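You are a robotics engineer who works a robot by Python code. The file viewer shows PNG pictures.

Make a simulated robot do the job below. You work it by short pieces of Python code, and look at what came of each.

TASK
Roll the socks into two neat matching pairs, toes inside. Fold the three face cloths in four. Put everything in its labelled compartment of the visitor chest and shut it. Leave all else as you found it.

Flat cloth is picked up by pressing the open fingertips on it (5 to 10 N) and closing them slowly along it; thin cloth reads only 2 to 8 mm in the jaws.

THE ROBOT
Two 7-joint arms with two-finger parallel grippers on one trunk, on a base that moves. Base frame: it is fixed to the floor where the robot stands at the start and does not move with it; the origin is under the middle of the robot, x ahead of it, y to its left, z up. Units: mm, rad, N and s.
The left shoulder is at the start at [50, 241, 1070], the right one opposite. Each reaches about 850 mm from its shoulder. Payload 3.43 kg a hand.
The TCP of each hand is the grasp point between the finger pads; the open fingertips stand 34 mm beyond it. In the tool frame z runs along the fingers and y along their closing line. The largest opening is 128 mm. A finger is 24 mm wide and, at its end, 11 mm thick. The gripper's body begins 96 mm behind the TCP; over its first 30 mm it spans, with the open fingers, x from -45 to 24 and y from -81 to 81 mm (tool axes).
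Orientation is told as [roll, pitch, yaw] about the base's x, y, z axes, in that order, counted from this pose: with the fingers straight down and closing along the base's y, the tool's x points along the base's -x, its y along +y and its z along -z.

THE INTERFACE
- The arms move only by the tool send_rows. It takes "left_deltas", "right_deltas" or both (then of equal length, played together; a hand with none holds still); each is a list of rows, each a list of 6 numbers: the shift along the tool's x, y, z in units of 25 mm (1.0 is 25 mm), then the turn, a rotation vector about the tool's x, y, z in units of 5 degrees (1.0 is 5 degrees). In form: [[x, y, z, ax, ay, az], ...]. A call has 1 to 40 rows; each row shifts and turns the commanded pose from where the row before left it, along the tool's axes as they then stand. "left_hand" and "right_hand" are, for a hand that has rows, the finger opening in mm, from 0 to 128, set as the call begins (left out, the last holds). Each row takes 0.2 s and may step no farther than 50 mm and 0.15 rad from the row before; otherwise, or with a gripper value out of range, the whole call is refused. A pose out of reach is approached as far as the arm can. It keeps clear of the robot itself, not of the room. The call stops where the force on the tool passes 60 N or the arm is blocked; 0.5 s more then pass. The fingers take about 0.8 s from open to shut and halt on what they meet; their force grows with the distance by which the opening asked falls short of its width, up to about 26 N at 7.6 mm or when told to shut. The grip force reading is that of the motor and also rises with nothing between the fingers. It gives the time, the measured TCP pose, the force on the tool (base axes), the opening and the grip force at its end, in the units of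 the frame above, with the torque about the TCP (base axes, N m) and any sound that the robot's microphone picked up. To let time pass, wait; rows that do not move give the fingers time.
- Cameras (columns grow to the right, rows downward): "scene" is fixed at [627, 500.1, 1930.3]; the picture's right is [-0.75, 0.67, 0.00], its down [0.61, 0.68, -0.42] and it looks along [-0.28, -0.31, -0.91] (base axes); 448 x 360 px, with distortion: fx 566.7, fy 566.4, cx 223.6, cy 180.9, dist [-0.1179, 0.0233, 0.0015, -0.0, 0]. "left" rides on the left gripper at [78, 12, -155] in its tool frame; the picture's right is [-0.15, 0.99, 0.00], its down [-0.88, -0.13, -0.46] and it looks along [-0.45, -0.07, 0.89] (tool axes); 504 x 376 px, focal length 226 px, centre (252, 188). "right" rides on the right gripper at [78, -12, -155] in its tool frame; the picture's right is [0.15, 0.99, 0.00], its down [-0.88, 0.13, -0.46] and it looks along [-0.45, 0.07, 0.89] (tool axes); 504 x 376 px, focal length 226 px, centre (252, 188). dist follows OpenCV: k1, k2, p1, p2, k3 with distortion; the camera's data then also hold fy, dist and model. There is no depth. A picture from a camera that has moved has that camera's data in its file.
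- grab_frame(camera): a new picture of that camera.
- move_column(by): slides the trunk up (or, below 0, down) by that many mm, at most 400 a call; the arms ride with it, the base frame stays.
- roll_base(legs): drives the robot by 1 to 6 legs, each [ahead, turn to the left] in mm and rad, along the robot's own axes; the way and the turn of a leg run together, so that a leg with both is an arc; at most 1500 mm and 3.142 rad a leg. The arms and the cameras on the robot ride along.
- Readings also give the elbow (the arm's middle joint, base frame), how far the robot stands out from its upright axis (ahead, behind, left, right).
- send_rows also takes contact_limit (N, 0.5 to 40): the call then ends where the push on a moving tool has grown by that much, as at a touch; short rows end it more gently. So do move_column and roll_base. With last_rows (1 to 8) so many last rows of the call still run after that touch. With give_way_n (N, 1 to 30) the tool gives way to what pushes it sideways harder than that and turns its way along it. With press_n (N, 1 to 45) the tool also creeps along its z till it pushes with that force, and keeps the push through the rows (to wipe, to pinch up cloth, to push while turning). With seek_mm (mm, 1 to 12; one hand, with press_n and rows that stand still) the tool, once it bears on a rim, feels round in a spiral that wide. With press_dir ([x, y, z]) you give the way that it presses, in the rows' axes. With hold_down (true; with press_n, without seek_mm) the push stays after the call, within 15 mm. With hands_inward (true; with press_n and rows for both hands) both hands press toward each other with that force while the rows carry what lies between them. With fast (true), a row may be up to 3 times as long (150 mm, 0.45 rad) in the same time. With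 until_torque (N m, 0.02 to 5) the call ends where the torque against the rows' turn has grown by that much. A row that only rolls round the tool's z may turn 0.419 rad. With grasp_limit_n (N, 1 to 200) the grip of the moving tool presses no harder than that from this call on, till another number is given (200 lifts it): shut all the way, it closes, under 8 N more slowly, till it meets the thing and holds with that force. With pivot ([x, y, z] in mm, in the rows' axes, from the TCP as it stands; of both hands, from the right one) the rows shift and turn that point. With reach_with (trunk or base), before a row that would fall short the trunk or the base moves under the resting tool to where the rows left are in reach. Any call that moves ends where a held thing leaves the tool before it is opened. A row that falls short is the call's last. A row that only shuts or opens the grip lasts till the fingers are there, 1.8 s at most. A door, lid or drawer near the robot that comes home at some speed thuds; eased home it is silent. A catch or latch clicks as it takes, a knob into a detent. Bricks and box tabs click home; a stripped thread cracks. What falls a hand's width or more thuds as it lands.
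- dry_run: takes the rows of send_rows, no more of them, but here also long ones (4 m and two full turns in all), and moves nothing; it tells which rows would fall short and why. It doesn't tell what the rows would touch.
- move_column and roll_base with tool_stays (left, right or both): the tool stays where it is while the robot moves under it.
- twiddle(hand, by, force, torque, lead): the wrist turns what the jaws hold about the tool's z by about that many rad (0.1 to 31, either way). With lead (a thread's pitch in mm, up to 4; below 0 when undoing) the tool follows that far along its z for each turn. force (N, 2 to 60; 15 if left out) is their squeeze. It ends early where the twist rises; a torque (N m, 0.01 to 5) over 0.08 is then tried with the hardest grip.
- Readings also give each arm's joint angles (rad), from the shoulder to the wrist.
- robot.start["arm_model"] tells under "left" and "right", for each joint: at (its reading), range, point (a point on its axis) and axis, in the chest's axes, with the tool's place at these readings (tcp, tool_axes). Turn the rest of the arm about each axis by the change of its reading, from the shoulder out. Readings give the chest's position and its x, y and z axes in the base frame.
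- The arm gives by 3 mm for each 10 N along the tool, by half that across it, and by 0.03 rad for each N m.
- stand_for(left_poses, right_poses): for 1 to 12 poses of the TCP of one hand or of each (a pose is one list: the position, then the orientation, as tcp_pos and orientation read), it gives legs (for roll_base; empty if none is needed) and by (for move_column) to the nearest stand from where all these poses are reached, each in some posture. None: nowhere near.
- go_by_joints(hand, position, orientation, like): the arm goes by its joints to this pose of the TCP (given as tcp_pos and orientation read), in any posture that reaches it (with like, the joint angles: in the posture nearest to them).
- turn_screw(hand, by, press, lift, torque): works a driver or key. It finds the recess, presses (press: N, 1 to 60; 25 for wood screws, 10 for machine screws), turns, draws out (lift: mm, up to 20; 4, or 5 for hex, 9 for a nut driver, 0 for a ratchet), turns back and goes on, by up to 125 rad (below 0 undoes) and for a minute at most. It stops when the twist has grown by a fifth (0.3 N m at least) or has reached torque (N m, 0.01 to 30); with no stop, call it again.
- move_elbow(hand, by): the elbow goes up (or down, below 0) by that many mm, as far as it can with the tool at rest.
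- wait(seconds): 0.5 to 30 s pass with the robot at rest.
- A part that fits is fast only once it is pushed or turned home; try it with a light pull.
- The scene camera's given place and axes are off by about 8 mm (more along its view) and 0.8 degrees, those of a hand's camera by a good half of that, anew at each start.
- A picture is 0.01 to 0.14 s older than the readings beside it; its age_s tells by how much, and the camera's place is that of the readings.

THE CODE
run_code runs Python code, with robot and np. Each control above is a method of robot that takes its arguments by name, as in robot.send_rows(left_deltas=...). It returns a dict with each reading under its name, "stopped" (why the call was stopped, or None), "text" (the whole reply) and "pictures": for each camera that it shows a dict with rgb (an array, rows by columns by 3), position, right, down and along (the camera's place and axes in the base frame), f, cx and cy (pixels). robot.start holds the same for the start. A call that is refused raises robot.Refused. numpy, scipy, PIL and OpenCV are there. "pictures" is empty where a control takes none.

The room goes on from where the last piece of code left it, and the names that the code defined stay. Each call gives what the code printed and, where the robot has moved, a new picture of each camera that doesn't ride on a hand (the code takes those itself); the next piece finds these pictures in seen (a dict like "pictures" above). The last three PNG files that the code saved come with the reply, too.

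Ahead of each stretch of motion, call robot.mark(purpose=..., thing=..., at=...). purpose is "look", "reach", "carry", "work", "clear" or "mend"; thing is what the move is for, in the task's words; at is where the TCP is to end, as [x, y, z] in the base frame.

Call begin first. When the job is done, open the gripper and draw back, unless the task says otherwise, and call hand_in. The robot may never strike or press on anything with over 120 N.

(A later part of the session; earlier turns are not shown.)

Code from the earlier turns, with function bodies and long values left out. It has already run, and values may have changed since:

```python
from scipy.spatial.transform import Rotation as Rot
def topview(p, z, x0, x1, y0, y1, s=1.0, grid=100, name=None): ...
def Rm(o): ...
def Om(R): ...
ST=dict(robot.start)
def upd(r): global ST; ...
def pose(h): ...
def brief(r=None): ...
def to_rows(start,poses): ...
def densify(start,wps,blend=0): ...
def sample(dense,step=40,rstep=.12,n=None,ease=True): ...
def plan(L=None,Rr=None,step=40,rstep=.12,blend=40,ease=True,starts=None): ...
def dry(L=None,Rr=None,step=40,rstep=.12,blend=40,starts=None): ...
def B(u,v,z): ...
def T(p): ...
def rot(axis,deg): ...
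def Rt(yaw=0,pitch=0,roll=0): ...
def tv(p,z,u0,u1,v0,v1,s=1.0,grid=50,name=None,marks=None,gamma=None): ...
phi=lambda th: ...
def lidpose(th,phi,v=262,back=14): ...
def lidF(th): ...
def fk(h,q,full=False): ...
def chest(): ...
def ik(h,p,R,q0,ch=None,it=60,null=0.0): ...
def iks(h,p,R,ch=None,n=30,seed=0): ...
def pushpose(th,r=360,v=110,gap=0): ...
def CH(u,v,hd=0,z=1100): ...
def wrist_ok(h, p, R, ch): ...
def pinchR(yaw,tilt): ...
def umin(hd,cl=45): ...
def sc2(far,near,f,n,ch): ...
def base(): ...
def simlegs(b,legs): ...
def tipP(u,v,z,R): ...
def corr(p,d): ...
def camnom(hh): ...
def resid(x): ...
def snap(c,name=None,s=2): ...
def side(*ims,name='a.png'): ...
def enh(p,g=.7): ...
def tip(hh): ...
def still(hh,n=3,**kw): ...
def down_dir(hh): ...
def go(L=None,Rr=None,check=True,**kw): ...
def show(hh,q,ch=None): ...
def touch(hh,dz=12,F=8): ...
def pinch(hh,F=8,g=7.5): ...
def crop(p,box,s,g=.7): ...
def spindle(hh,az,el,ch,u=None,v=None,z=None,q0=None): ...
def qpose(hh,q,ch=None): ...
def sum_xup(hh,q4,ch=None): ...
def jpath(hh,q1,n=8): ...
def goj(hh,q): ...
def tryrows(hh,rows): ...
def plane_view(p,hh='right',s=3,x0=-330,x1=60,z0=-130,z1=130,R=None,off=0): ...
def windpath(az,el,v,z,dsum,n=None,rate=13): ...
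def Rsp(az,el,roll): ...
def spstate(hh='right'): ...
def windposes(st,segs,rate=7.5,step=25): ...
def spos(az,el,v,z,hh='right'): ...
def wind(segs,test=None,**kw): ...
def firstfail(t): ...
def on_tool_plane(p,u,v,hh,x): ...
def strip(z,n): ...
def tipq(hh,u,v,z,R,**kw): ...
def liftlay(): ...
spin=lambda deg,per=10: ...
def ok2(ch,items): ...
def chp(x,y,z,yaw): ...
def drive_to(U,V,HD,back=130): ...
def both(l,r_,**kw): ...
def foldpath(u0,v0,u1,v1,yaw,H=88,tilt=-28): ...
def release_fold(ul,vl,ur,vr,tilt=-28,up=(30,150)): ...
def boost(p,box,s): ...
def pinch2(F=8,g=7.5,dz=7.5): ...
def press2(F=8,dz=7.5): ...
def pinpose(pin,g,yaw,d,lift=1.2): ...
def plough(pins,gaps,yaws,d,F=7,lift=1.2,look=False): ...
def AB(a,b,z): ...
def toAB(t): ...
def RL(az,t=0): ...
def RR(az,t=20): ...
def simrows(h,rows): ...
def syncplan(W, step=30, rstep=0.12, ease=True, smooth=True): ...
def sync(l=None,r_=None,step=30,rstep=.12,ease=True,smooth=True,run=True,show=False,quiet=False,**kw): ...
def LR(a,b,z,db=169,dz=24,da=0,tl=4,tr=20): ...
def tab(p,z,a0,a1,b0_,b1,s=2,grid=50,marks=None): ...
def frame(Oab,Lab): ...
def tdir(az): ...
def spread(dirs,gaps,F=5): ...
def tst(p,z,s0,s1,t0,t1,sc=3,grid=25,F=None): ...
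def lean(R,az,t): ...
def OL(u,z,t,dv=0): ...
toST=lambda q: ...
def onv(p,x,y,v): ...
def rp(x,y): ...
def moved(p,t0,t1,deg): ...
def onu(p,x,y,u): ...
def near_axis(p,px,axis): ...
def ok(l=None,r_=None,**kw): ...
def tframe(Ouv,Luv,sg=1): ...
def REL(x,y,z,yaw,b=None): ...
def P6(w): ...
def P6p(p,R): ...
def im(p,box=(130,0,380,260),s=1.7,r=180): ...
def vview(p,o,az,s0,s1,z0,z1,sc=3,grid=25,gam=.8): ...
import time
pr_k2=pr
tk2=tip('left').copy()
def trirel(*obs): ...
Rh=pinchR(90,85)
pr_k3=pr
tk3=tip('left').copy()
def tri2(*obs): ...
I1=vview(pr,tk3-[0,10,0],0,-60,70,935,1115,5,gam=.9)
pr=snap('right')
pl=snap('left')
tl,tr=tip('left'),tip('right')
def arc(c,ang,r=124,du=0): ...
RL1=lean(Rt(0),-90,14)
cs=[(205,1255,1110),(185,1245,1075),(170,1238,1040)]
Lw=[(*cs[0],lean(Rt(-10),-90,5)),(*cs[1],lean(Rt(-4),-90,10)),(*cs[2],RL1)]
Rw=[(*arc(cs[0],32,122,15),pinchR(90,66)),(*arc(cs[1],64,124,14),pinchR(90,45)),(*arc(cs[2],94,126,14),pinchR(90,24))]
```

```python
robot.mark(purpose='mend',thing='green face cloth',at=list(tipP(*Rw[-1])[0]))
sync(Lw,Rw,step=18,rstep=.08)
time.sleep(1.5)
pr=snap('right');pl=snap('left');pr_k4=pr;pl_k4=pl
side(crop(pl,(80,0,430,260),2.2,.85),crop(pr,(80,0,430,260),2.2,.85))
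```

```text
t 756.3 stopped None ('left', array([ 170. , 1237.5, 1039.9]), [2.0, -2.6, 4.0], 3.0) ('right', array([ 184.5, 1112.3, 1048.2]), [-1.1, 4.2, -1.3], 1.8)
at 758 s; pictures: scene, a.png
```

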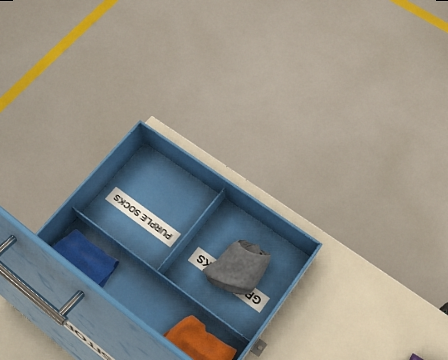

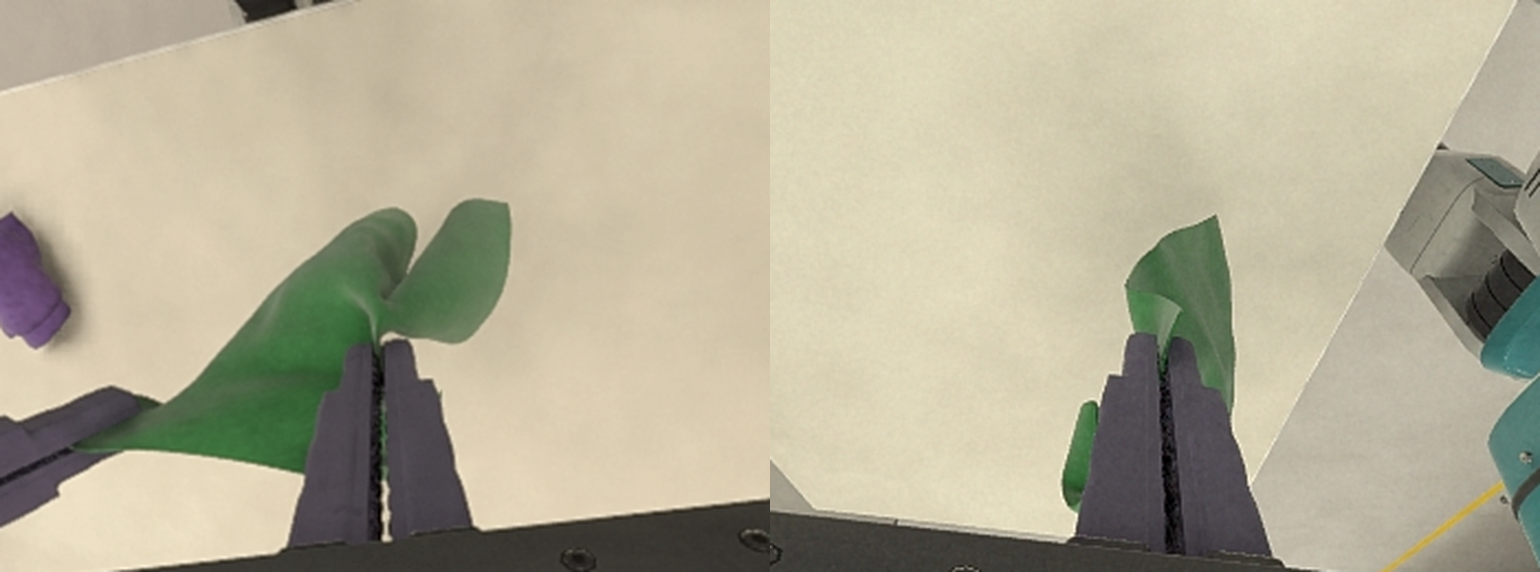

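```python
RR1=pinchR(90,24)
pts=[(172,1015),(235,955),(300,905),(345,882)]
Lw=[(u,1237,z,RL1) for u,z in pts];Rw=[(u+16,1115,z+6,RR1) for u,z in pts]
robot.mark(purpose='mend',thing='green face cloth',at=list(tipP(*Lw[-1])[0]))
sync(Lw,Rw,step=18)
pr=snap('right');pl=snap('left');pr_k5=pr;pl_k5=pl
side(crop(pl,(80,0,430,260),2.2,.85),crop(pr,(150,60,504,300),2.2,.85))
side(tv(pl,803,100,420,1050,1400,2.2),tv(pr,803,100,420,1050,1400,2.2),name='b.png')
```

```text
t 761.5 stopped None ('left', array([ 344.3, 1237.2,  882. ]), [-0.5, -0.3, 2.0], 2.7) ('right', array([ 360.3, 1115.1,  887.4]), [-1.6, 2.5, -1.6], 1.8)
at 761 s; pictures: scene, a.png, b.png
```

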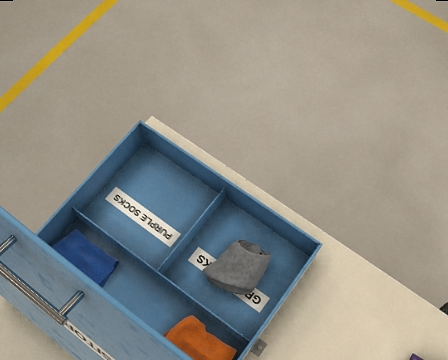

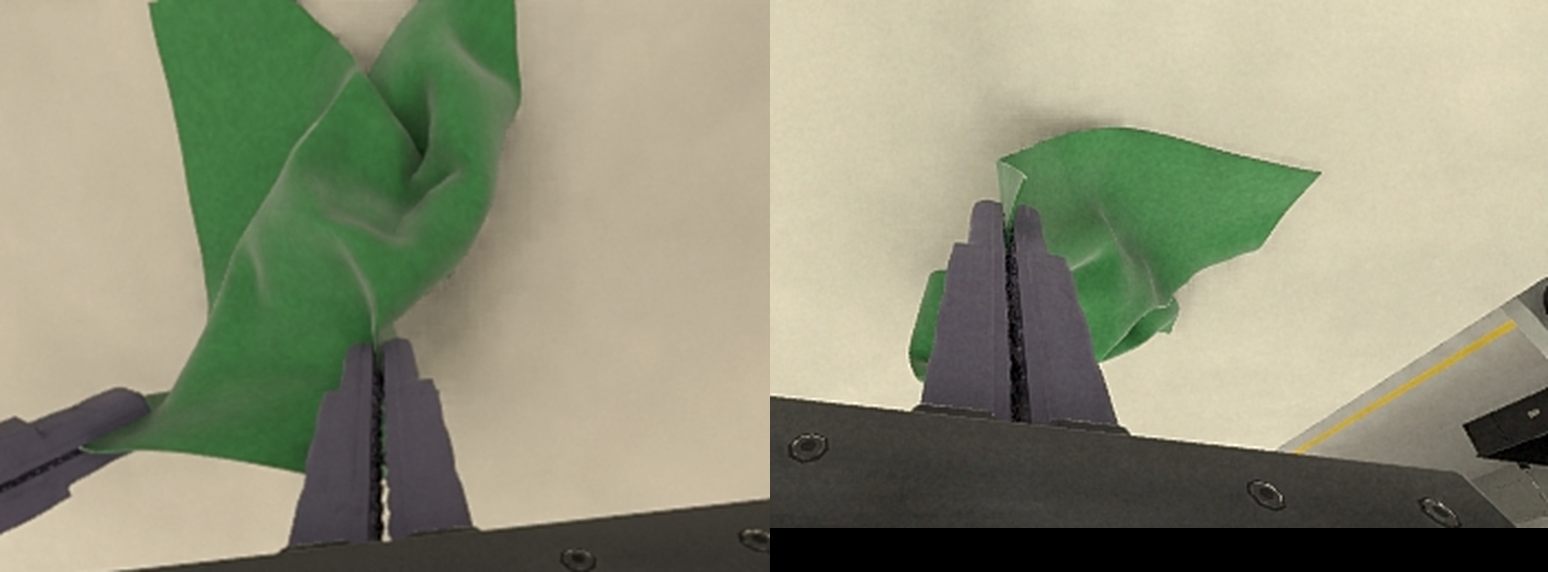

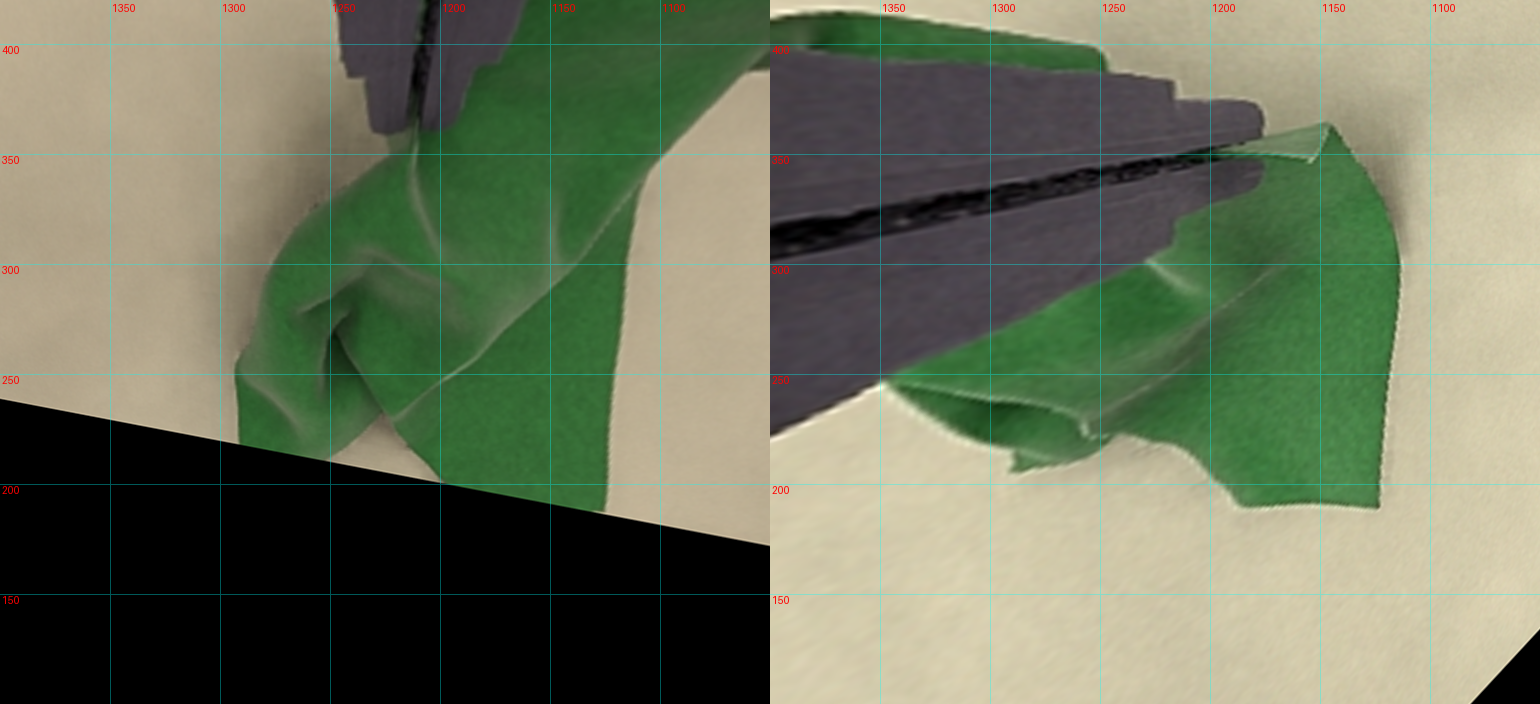

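```python
Lw=[(343,1232,860,RL1),(334,1203,833,RL1),(326,1168,812,RL1)]
Rw=[(360,1113,875,RR1),(354,1086,858,RR1),(348,1052,845,RR1)]
robot.mark(purpose='mend',thing='green face cloth',at=list(tipP(*Lw[-1])[0]))
sync(Lw,Rw,step=12)
pr=snap('right');pl=snap('left');pr_k6=pr;pl_k6=pl
side(crop(pl,(130,0,480,260),2.2,.85),crop(pr,(150,60,504,300),2.2,.85))
side(tv(pl,803,150,450,1000,1350,2.2),tv(pr,803,150,450,1000,1350,2.2),name='b.png')
```

```text
t 764.2 stopped None ('left', array([ 326.8, 1168.6,  811.9]), [0.5, -1.4, 3.5], 3.3) ('right', array([ 348.4, 1051.8,  843.8]), [-0.5, 3.2, -0.9], 1.8)
at 764 s; pictures: scene, a.png, b.png
```

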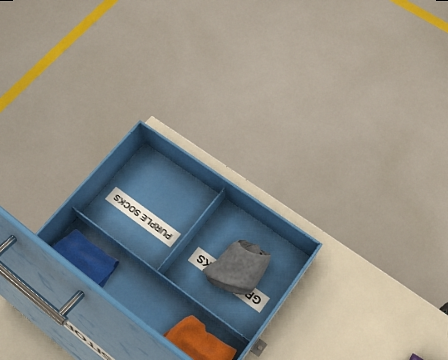

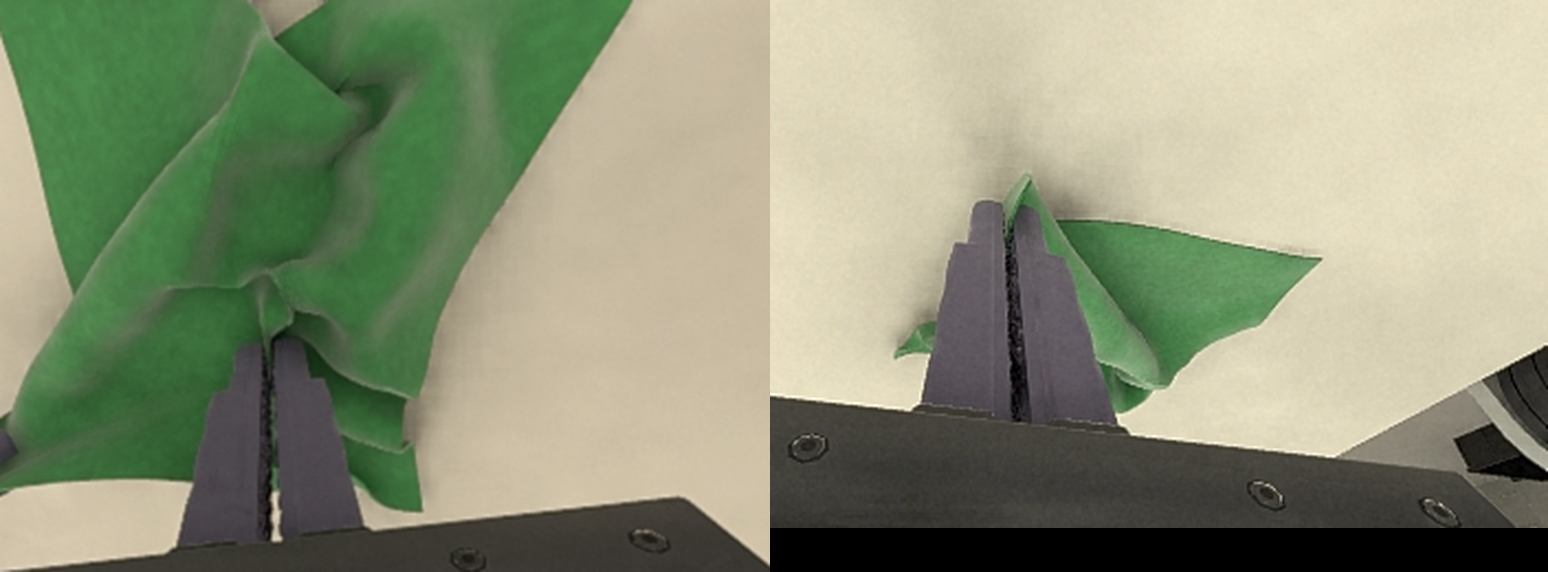

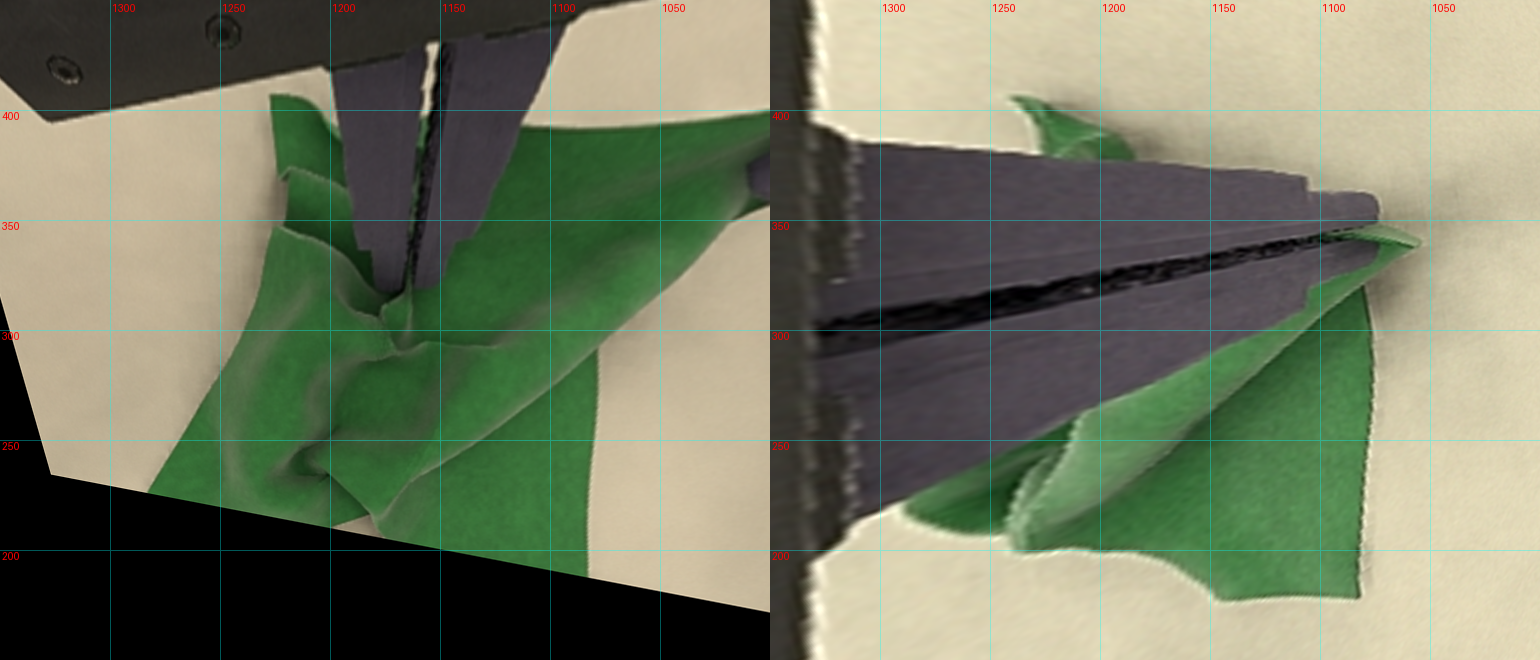

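```python
RA=lean(Rt(-90),0,0)
Lw=[(330,1178,850,lean(Rt(-8),-90,12)),(360,1215,872,lean(Rt(-55),-90,5)),(380,1222,858,RA)]
print(ok(Lw,rstep=.13),ok(Lw+[(392,1215,802,RA)],rstep=.13))
robot.mark(purpose='mend',thing='green face cloth',at=list(tipP(392,1215,802,RA)[0]))
still('left',2,left_hand=26)
sync(Lw,rstep=.13,step=22,left_hand=40)
pr=snap('right');pl=snap('left');pr_k7=pr;pl_k7=pl
side(crop(pl,(130,40,400,260),3,.85),tv(pl,803,280,450,1130,1300,4.5,10))
```

```text
OK OK
t 772.9 stopped None ('left', array([ 379.7, 1222.2,  857.5]), [-0.6, -0.7, 2.6], 40.2)
at 773 s; pictures: scene, a.png
```

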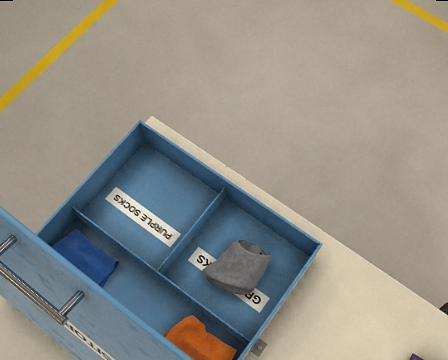

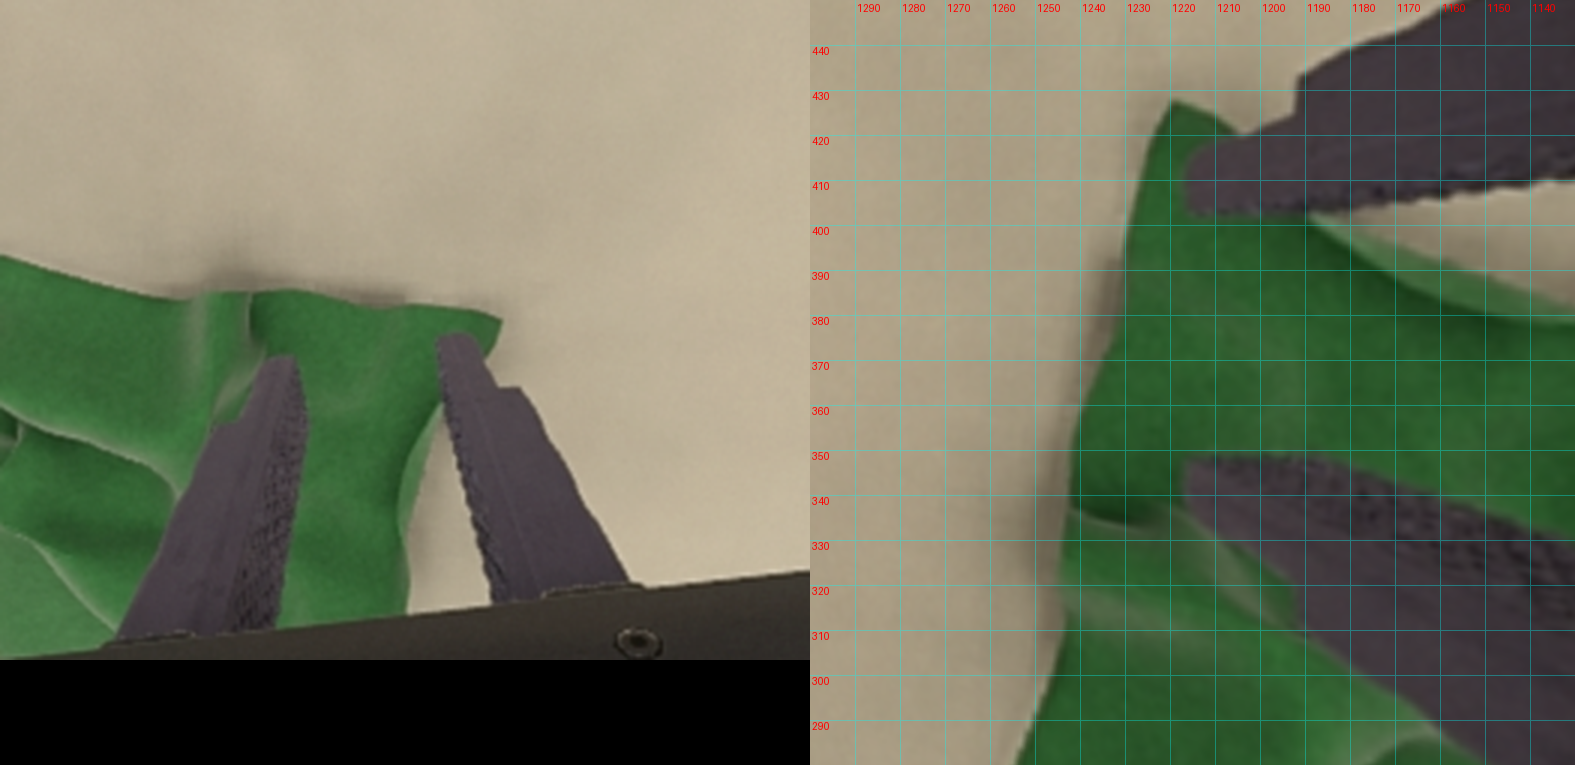

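```python
RA=Rt(-107)
print(ok([(389,1213,830,RA),(389,1213,801,RA)]))
sync([(388,1214,835,RA),(389,1213,809,RA)],step=16,left_hand=42)
touch('left',dz=9,F=8)
pl=snap('left');I1=crop(pl,(170,80,340,230),4.5,.85)
still('left',2,left_hand=24,press_n=8);still('left',3,left_hand=0,press_n=6)
print(tip('left'),ST['left_finger_gap'],ST['left_gripper_force'])
pl=snap('left');side(I1,crop(pl,(170,80,340,230),4.5,.85))
```

```text
OK
t 774.5 stopped None ('left', array([ 390.1, 1212.7,  809. ]), [-1.0, 0.9, 1.8], 40.2)
touch left [ 390.2  1212.56  801.4 ] [-0.9, 1.3, 9.4]
[ 389.5 1212.9  801.7] 3.3 3.6
at 783 s; pictures: scene, a.png
```

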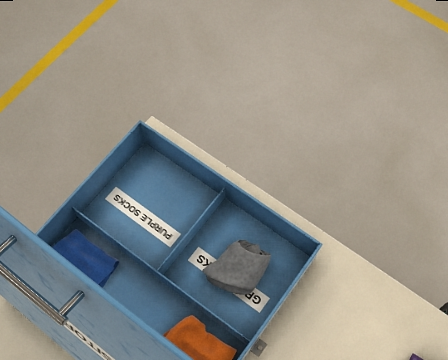

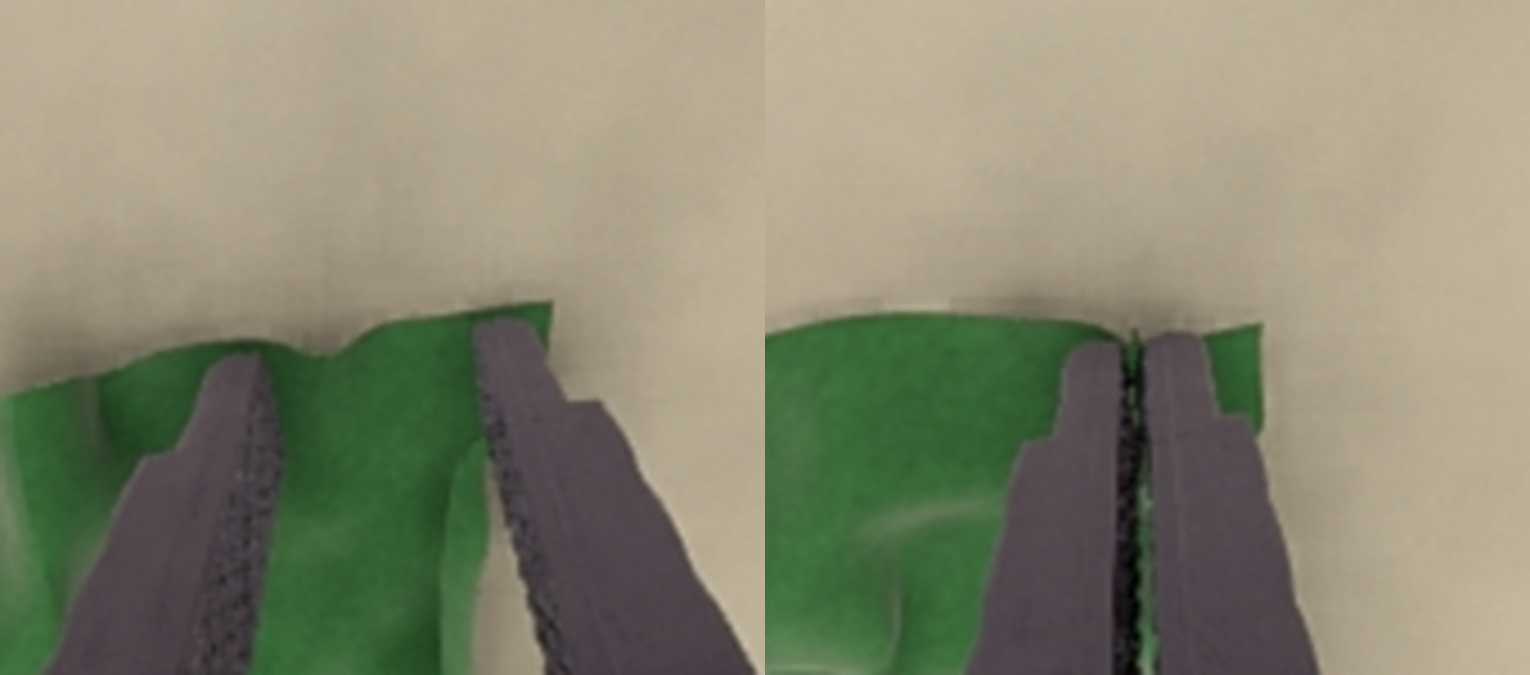

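```python
still('left',1,left_hand=0,grasp_limit_n=200);print(ST['left_finger_gap'],ST['left_gripper_force'],ST['left_contact_force'])
print(ST['text'])
pl=snap('left');side(crop(pl,(170,80,340,230),4.5,.85))
```

```text
3.3 3.0 [-0.1, 0.4, 5.9]
time: 783.5
left_tcp_pos: [429.5, 1156.7, 835.7]
left_orientation: [0.005, -0.002, -1.667]
left_contact_force: [-0.1, 0.4, 5.9]
left_mean force: [-0.11, 0.29, 5.87]
left_wrist_torque: [-0.05, 0.04, -0.15]
left_finger_gap: 3.3
left_gripper_force: 3.0
left_joint angles: [1.443, 0.157, -1.843, 0.887, 1.658, -1.26, -1.138]
left_elbow: [171.0, 1285.0, 1160.0]
right_tcp_pos: [424.6, 976.7, 876.2]
right_orientation: [0.002, -0.419, 1.773]
right_contact_force: [-0.8, 1.5, 0.9]
right_mean force: [-0.8, 1.52, 0.88]
right_wrist_torque: [-0.3, -0.08, -0.06]
right_finger_gap: 1.8
right_gripper_force: 25.8
right_joint angles: [1.494, 0.503, -1.819, 1.309, 1.92, -0.993, -0.901]
right_elbow: [277.0, 649.0, 1178.0]
left joints allow a turn about the tool's z of: [1.745, -4.189]
trunk travel left (down, up): [-376.0, 25.0]
robot x, y, heading: [-124.1, 950.4, 0.207]
stands out: [650.0, 280.0, 340.0, 440.0]
chest position: [-122.5, 947.2, 1204.9]
chest axes: [[0.979, 0.2036, 0.0005], [-0.2036, 0.979, 0.0001], [-0.0005, -0.0002, 1.0]]
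at 784 s; pictures: scene, a.png
```

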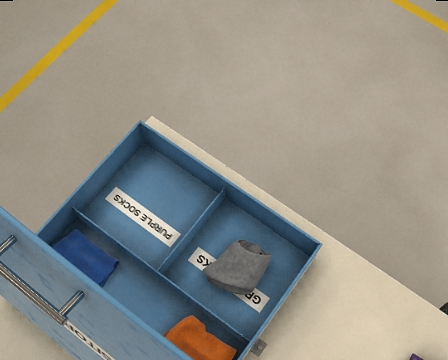

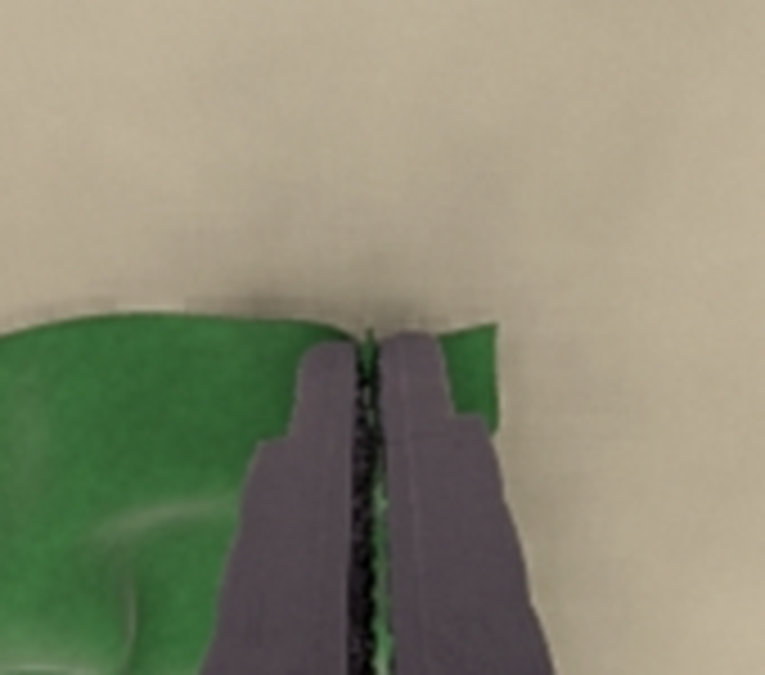

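```python
still('left',1,left_hand=0,grasp_limit_n=18);print(ST['left_finger_gap'],ST['left_gripper_force'],ST['left_contact_force'])
tl,tr=tip('left'),tip('right')
RL2=Rt(-90);RR2=pinchR(90,4)
Lw=[(384,1218,850,Rt(-103)),(368,1236,950,Rt(-95)),(360,1243,1065,RL2)]
Rw=[(350,1046,880,pinchR(90,19)),(356,1038,970,pinchR(90,10)),(360,1036,1080,RR2)]
sync(Lw,Rw,step=24,run=False,show=True)
```

```text
3.0 14.8 [-0.1, 0.3, 5.7]
[[ 388. 1214.  813.  349. 1050.  853.  173.]
 [ 386. 1216.  835.  349. 1048.  868.  176.]
 [ 383. 1219.  857.  350. 1045.  885.  179.]
 [ 380. 1223.  878.  352. 1043.  904.  184.]
 [ 376. 1227.  900.  353. 1041.  923.  189.]
 [ 372. 1232.  921.  354. 1039.  943.  194.]
 [ 369. 1235.  943.  356. 1038.  964.  199.]
 [ 367. 1237.  965.  357. 1038.  984.  201.]
 [ 365. 1239.  987.  358. 1037. 1005.  203.]
 [ 363. 1241. 1009.  358. 1037. 1026.  205.]
 [ 361. 1242. 1031.  359. 1036. 1047.  207.]
 [ 360. 1243. 1054.  360. 1036. 1069.  207.]
 [ 360. 1243. 1065.  360. 1036. 1080.  208.]]
every row is in reach
at 784 s; pictures: scene
```

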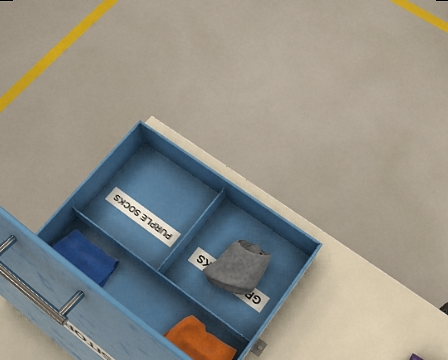

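```python
Lw=[(384,1218,848,Rt(-103)),(368,1234,940,Rt(-95)),(360,1240,1040,RL2)]
Rw=[(350,1046,882,pinchR(90,19)),(356,1040,968,pinchR(90,10)),(360,1038,1066,RR2)]
robot.mark(purpose='work',thing='green face cloth',at=list(tipP(*Lw[-1])[0]))
sync(Lw,Rw,step=24)
time.sleep(2)
pr=snap('right');pl=snap('left');pr_k8=pr;pl_k8=pl
side(crop(pl,(130,60,380,260),3,.85),crop(pr,(130,60,380,260),3,.85))
```

```text
t 787.3 stopped None ('left', array([ 360.2, 1238.3, 1038.5]), [-0.4, 0.2, -0.3], 3.0) ('right', array([ 360. , 1037.8, 1065.5]), [-0.5, 1.5, 0.1], 1.8)
at 789 s; pictures: scene, a.png
```

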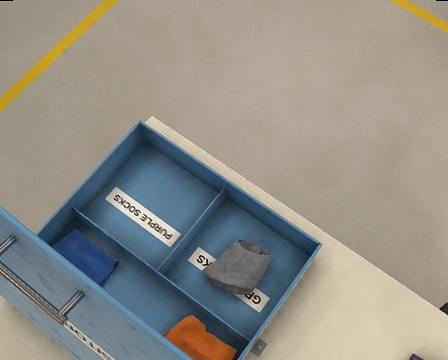

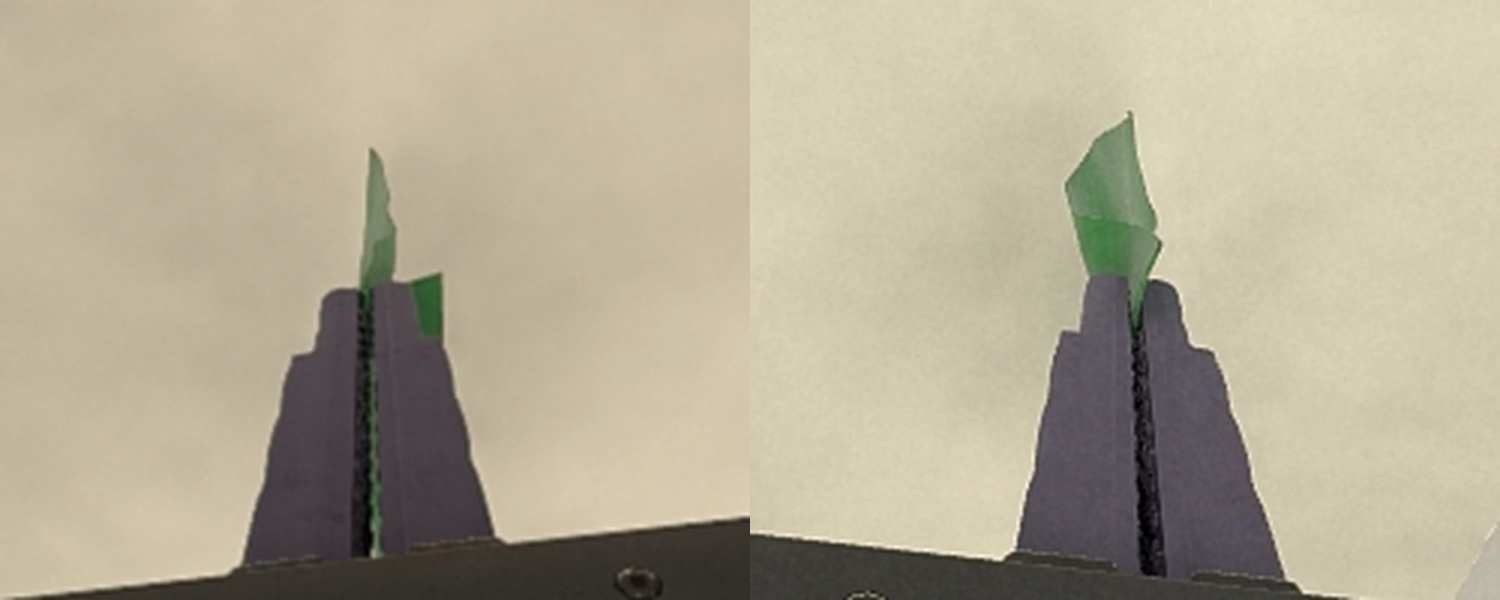

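```python
pts=[(352,1008),(295,950),(238,902),(205,884)]
Lw=[(u,1240,z,RL2) for u,z in pts];Rw=[(u-3*i,1037,z+27,RR2) for i,(u,z) in enumerate(pts)]
robot.mark(purpose='work',thing='green face cloth',at=list(tipP(*Lw[-1])[0]))
sync(Lw,Rw,step=18)
pr=snap('right');pl=snap('left');pr_k9=pr;pl_k9=pl
side(crop(pl,(150,60,460,280),2.4,.85),crop(pr,(50,60,360,280),2.4,.85))
side(tv(pl,802,150,400,980,1300,2.4,25),tv(pr,802,150,400,980,1300,2.4,25),name='b.png')
```

```text
t 792.5 stopped None ('left', array([ 205.4, 1239. ,  883.1]), [1.1, -1.4, 1.2], 3.0) ('right', array([ 195.7, 1036.6,  910.9]), [-0.3, 2.3, 2.2], 1.8)
at 792 s; pictures: scene, a.png, b.png
```

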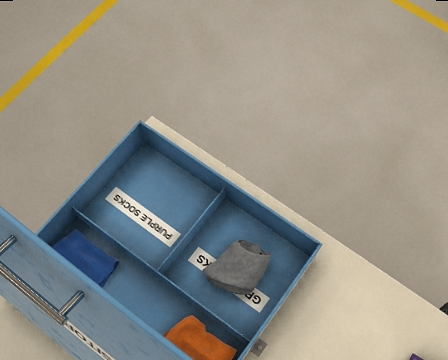

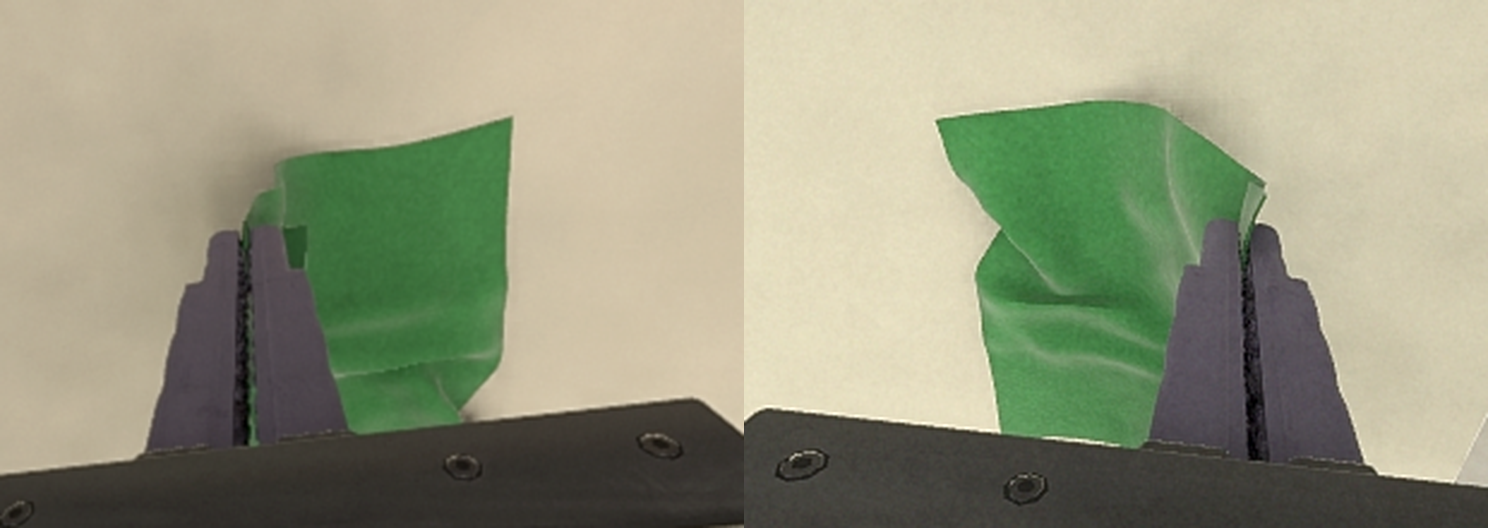

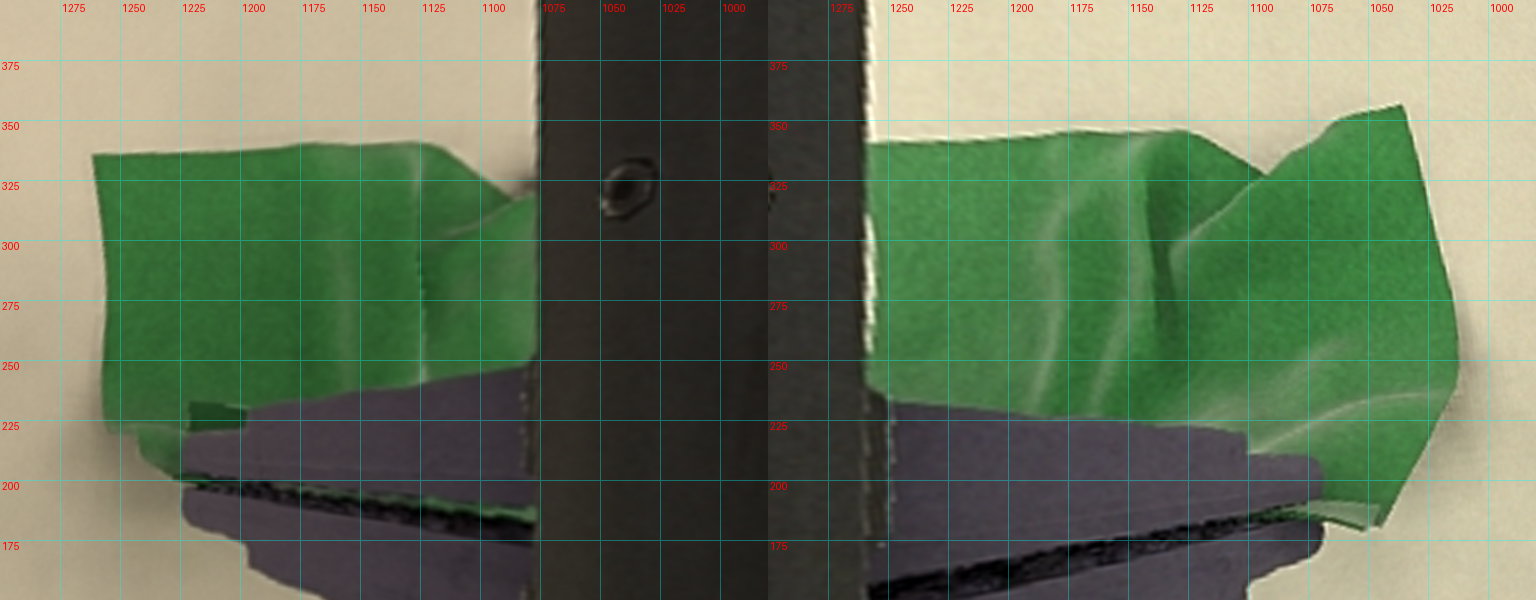

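```python
pts=[(262,932),(335,975),(350,984)]
Lw=[(u,1240,z,RL2) for u,z in pts];Rw=[(u,1037,z+dz,RR2) for (u,z),dz in zip(pts,(32,37,37))]
robot.mark(purpose='mend',thing='green face cloth',at=list(tipP(*Lw[-1])[0]))
sync(Lw,Rw,step=22)
time.sleep(1)
pr=snap('right');pl=snap('left')
side(crop(pl,(180,60,360,230),4,.85),crop(pr,(170,60,350,230),4,.85))
```

```text
t 795.1 stopped None ('left', array([ 349.7, 1240. ,  984.8]), [-1.3, -1.2, 1.5], 3.0) ('right', array([ 350.8, 1037.8, 1020.3]), [-0.8, 1.5, 0.4], 1.8)
at 796 s; pictures: scene, a.png
```

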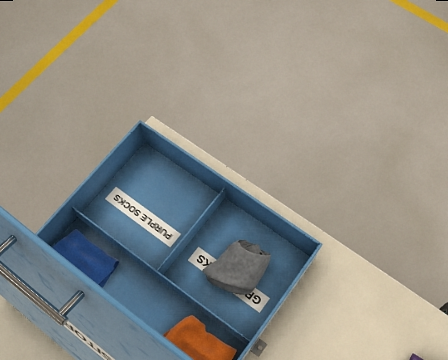

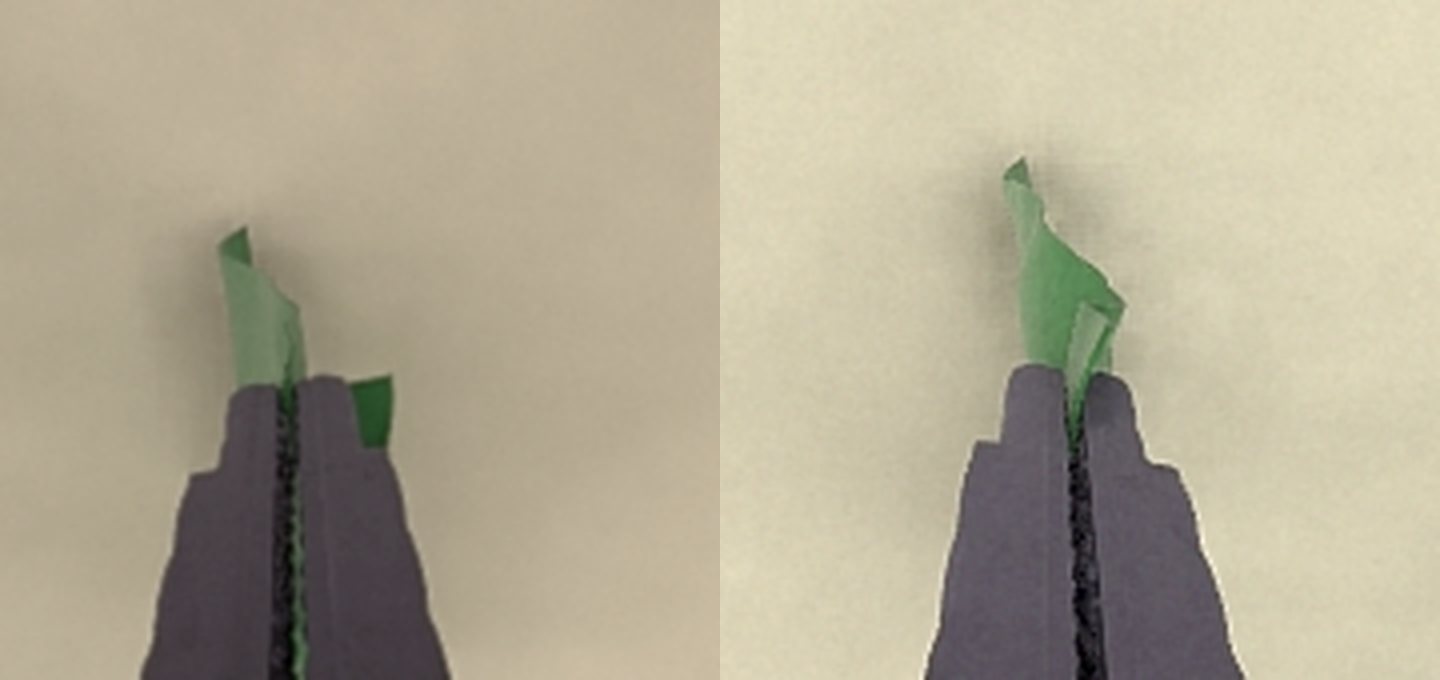

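```python
pts=[(300,980),(245,955),(185,905),(160,886)]
Lw=[(u,1240,z,RL2) for u,z in pts];Rw=[(u-d,1037,z+dz,RR2) for (u,z),dz,d in zip(pts,(37,36,33,31),(0,4,12,18))]
print(ok(Lw,Rw,step=22))
robot.mark(purpose='work',thing='green face cloth',at=list(tipP(*Lw[-1])[0]))
sync(Lw,Rw,step=22)
pr=snap('right');pl=snap('left');pr_k9=pr;pl_k9=pl
side(crop(pl,(150,60,460,280),2.4,.85),crop(pr,(50,60,360,280),2.4,.85))
side(tv(pl,802,100,350,980,1300,2.4,25),tv(pr,802,100,350,980,1300,2.4,25),name='b.png')
```

```text
OK
t 799.1 stopped None ('left', array([ 160. , 1239.7,  886.2]), [1.6, -2.6, 3.1], 3.0) ('right', array([ 141.5, 1036.3,  916.8]), [-0.4, 2.6, 0.4], 1.8)
at 799 s; pictures: scene, a.png, b.png
```

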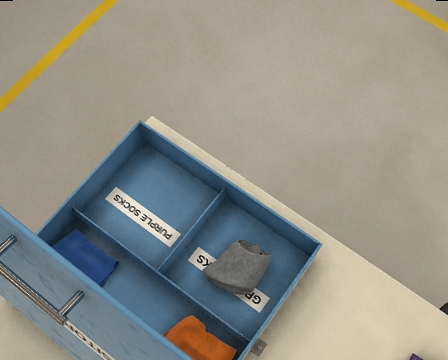

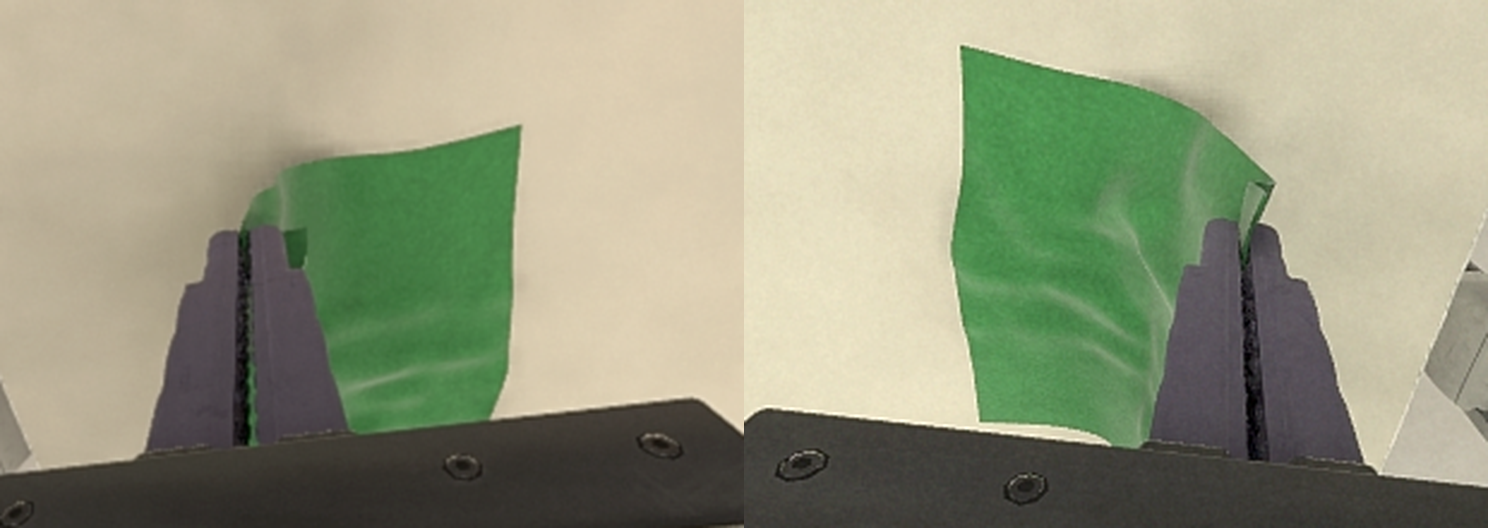

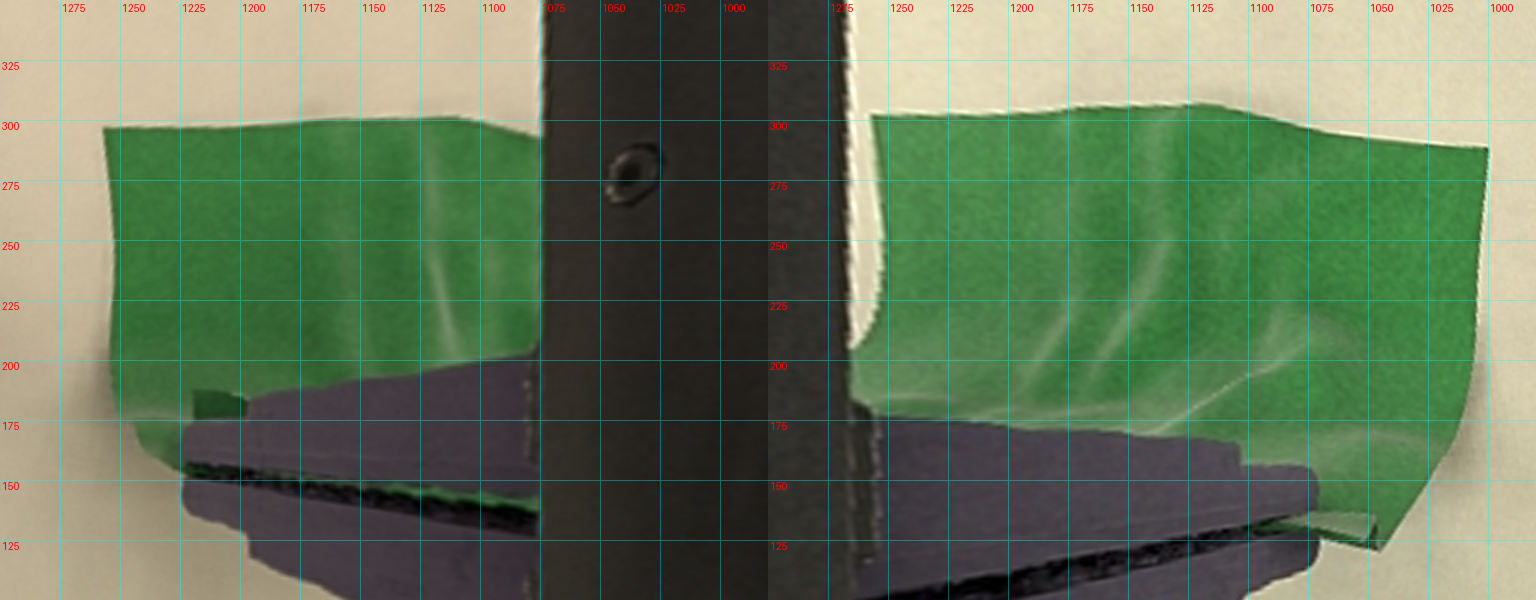

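```python
RR3=lambda t:lean(pinchR(88,2),178,t)
Lw=[(186,1239,873,RL2),(220,1237,846,Rt(-91)),(241,1236,816,Rt(-92))]
Rw=[(182,1036,899,RR3(10)),(226,1034,861,RR3(24)),(254,1033,822,RR3(35))]
sync(Lw,Rw,step=14,run=False,show=True)
robot.mark(purpose='work',thing='green face cloth',at=list(tipP(*Lw[-1])[0]))
sync(Lw,Rw,step=14,rstep=.08)
pr=snap('right');pl=snap('left')
side(crop(pl,(100,60,410,280),2.4,.85),crop(pr,(120,60,430,280),2.4,.85))
side(tv(pl,804,100,350,980,1300,2.4,25),tv(pr,804,100,350,980,1300,2.4,25),name='b.png')
```

```text
[[ 164. 1240.  885.  148. 1036.  915.  206.]
 [ 171. 1239.  881.  159. 1036.  910.  206.]
 [ 178. 1239.  877.  171. 1036.  905.  205.]
 [ 186. 1239.  873.  182. 1036.  899.  205.]
 [ 193. 1239.  868.  192. 1036.  892.  204.]
 [ 201. 1238.  863.  202. 1035.  885.  204.]
 [ 209. 1238.  857.  211. 1035.  876.  204.]
 [ 216. 1237.  850.  220. 1034.  867.  204.]
 [ 222. 1237.  844.  229. 1034.  858.  204.]
 [ 228. 1237.  836.  237. 1034.  848.  204.]
 [ 234. 1236.  829.  244. 1033.  838.  203.]
 [ 239. 1236.  820.  251. 1033.  827.  203.]
 [ 241. 1236.  816.  254. 1033.  822.  204.]]
every row is in reach
t 802.4 stopped None ('left', array([ 240.6, 1237. ,  815.1]), [-0.4, -1.1, 1.5], 3.0) ('right', array([ 255.6, 1032.6,  822.1]), [-0.4, -0.6, 0.5], 1.8)
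at 802 s; pictures: scene, a.png, b.png
```

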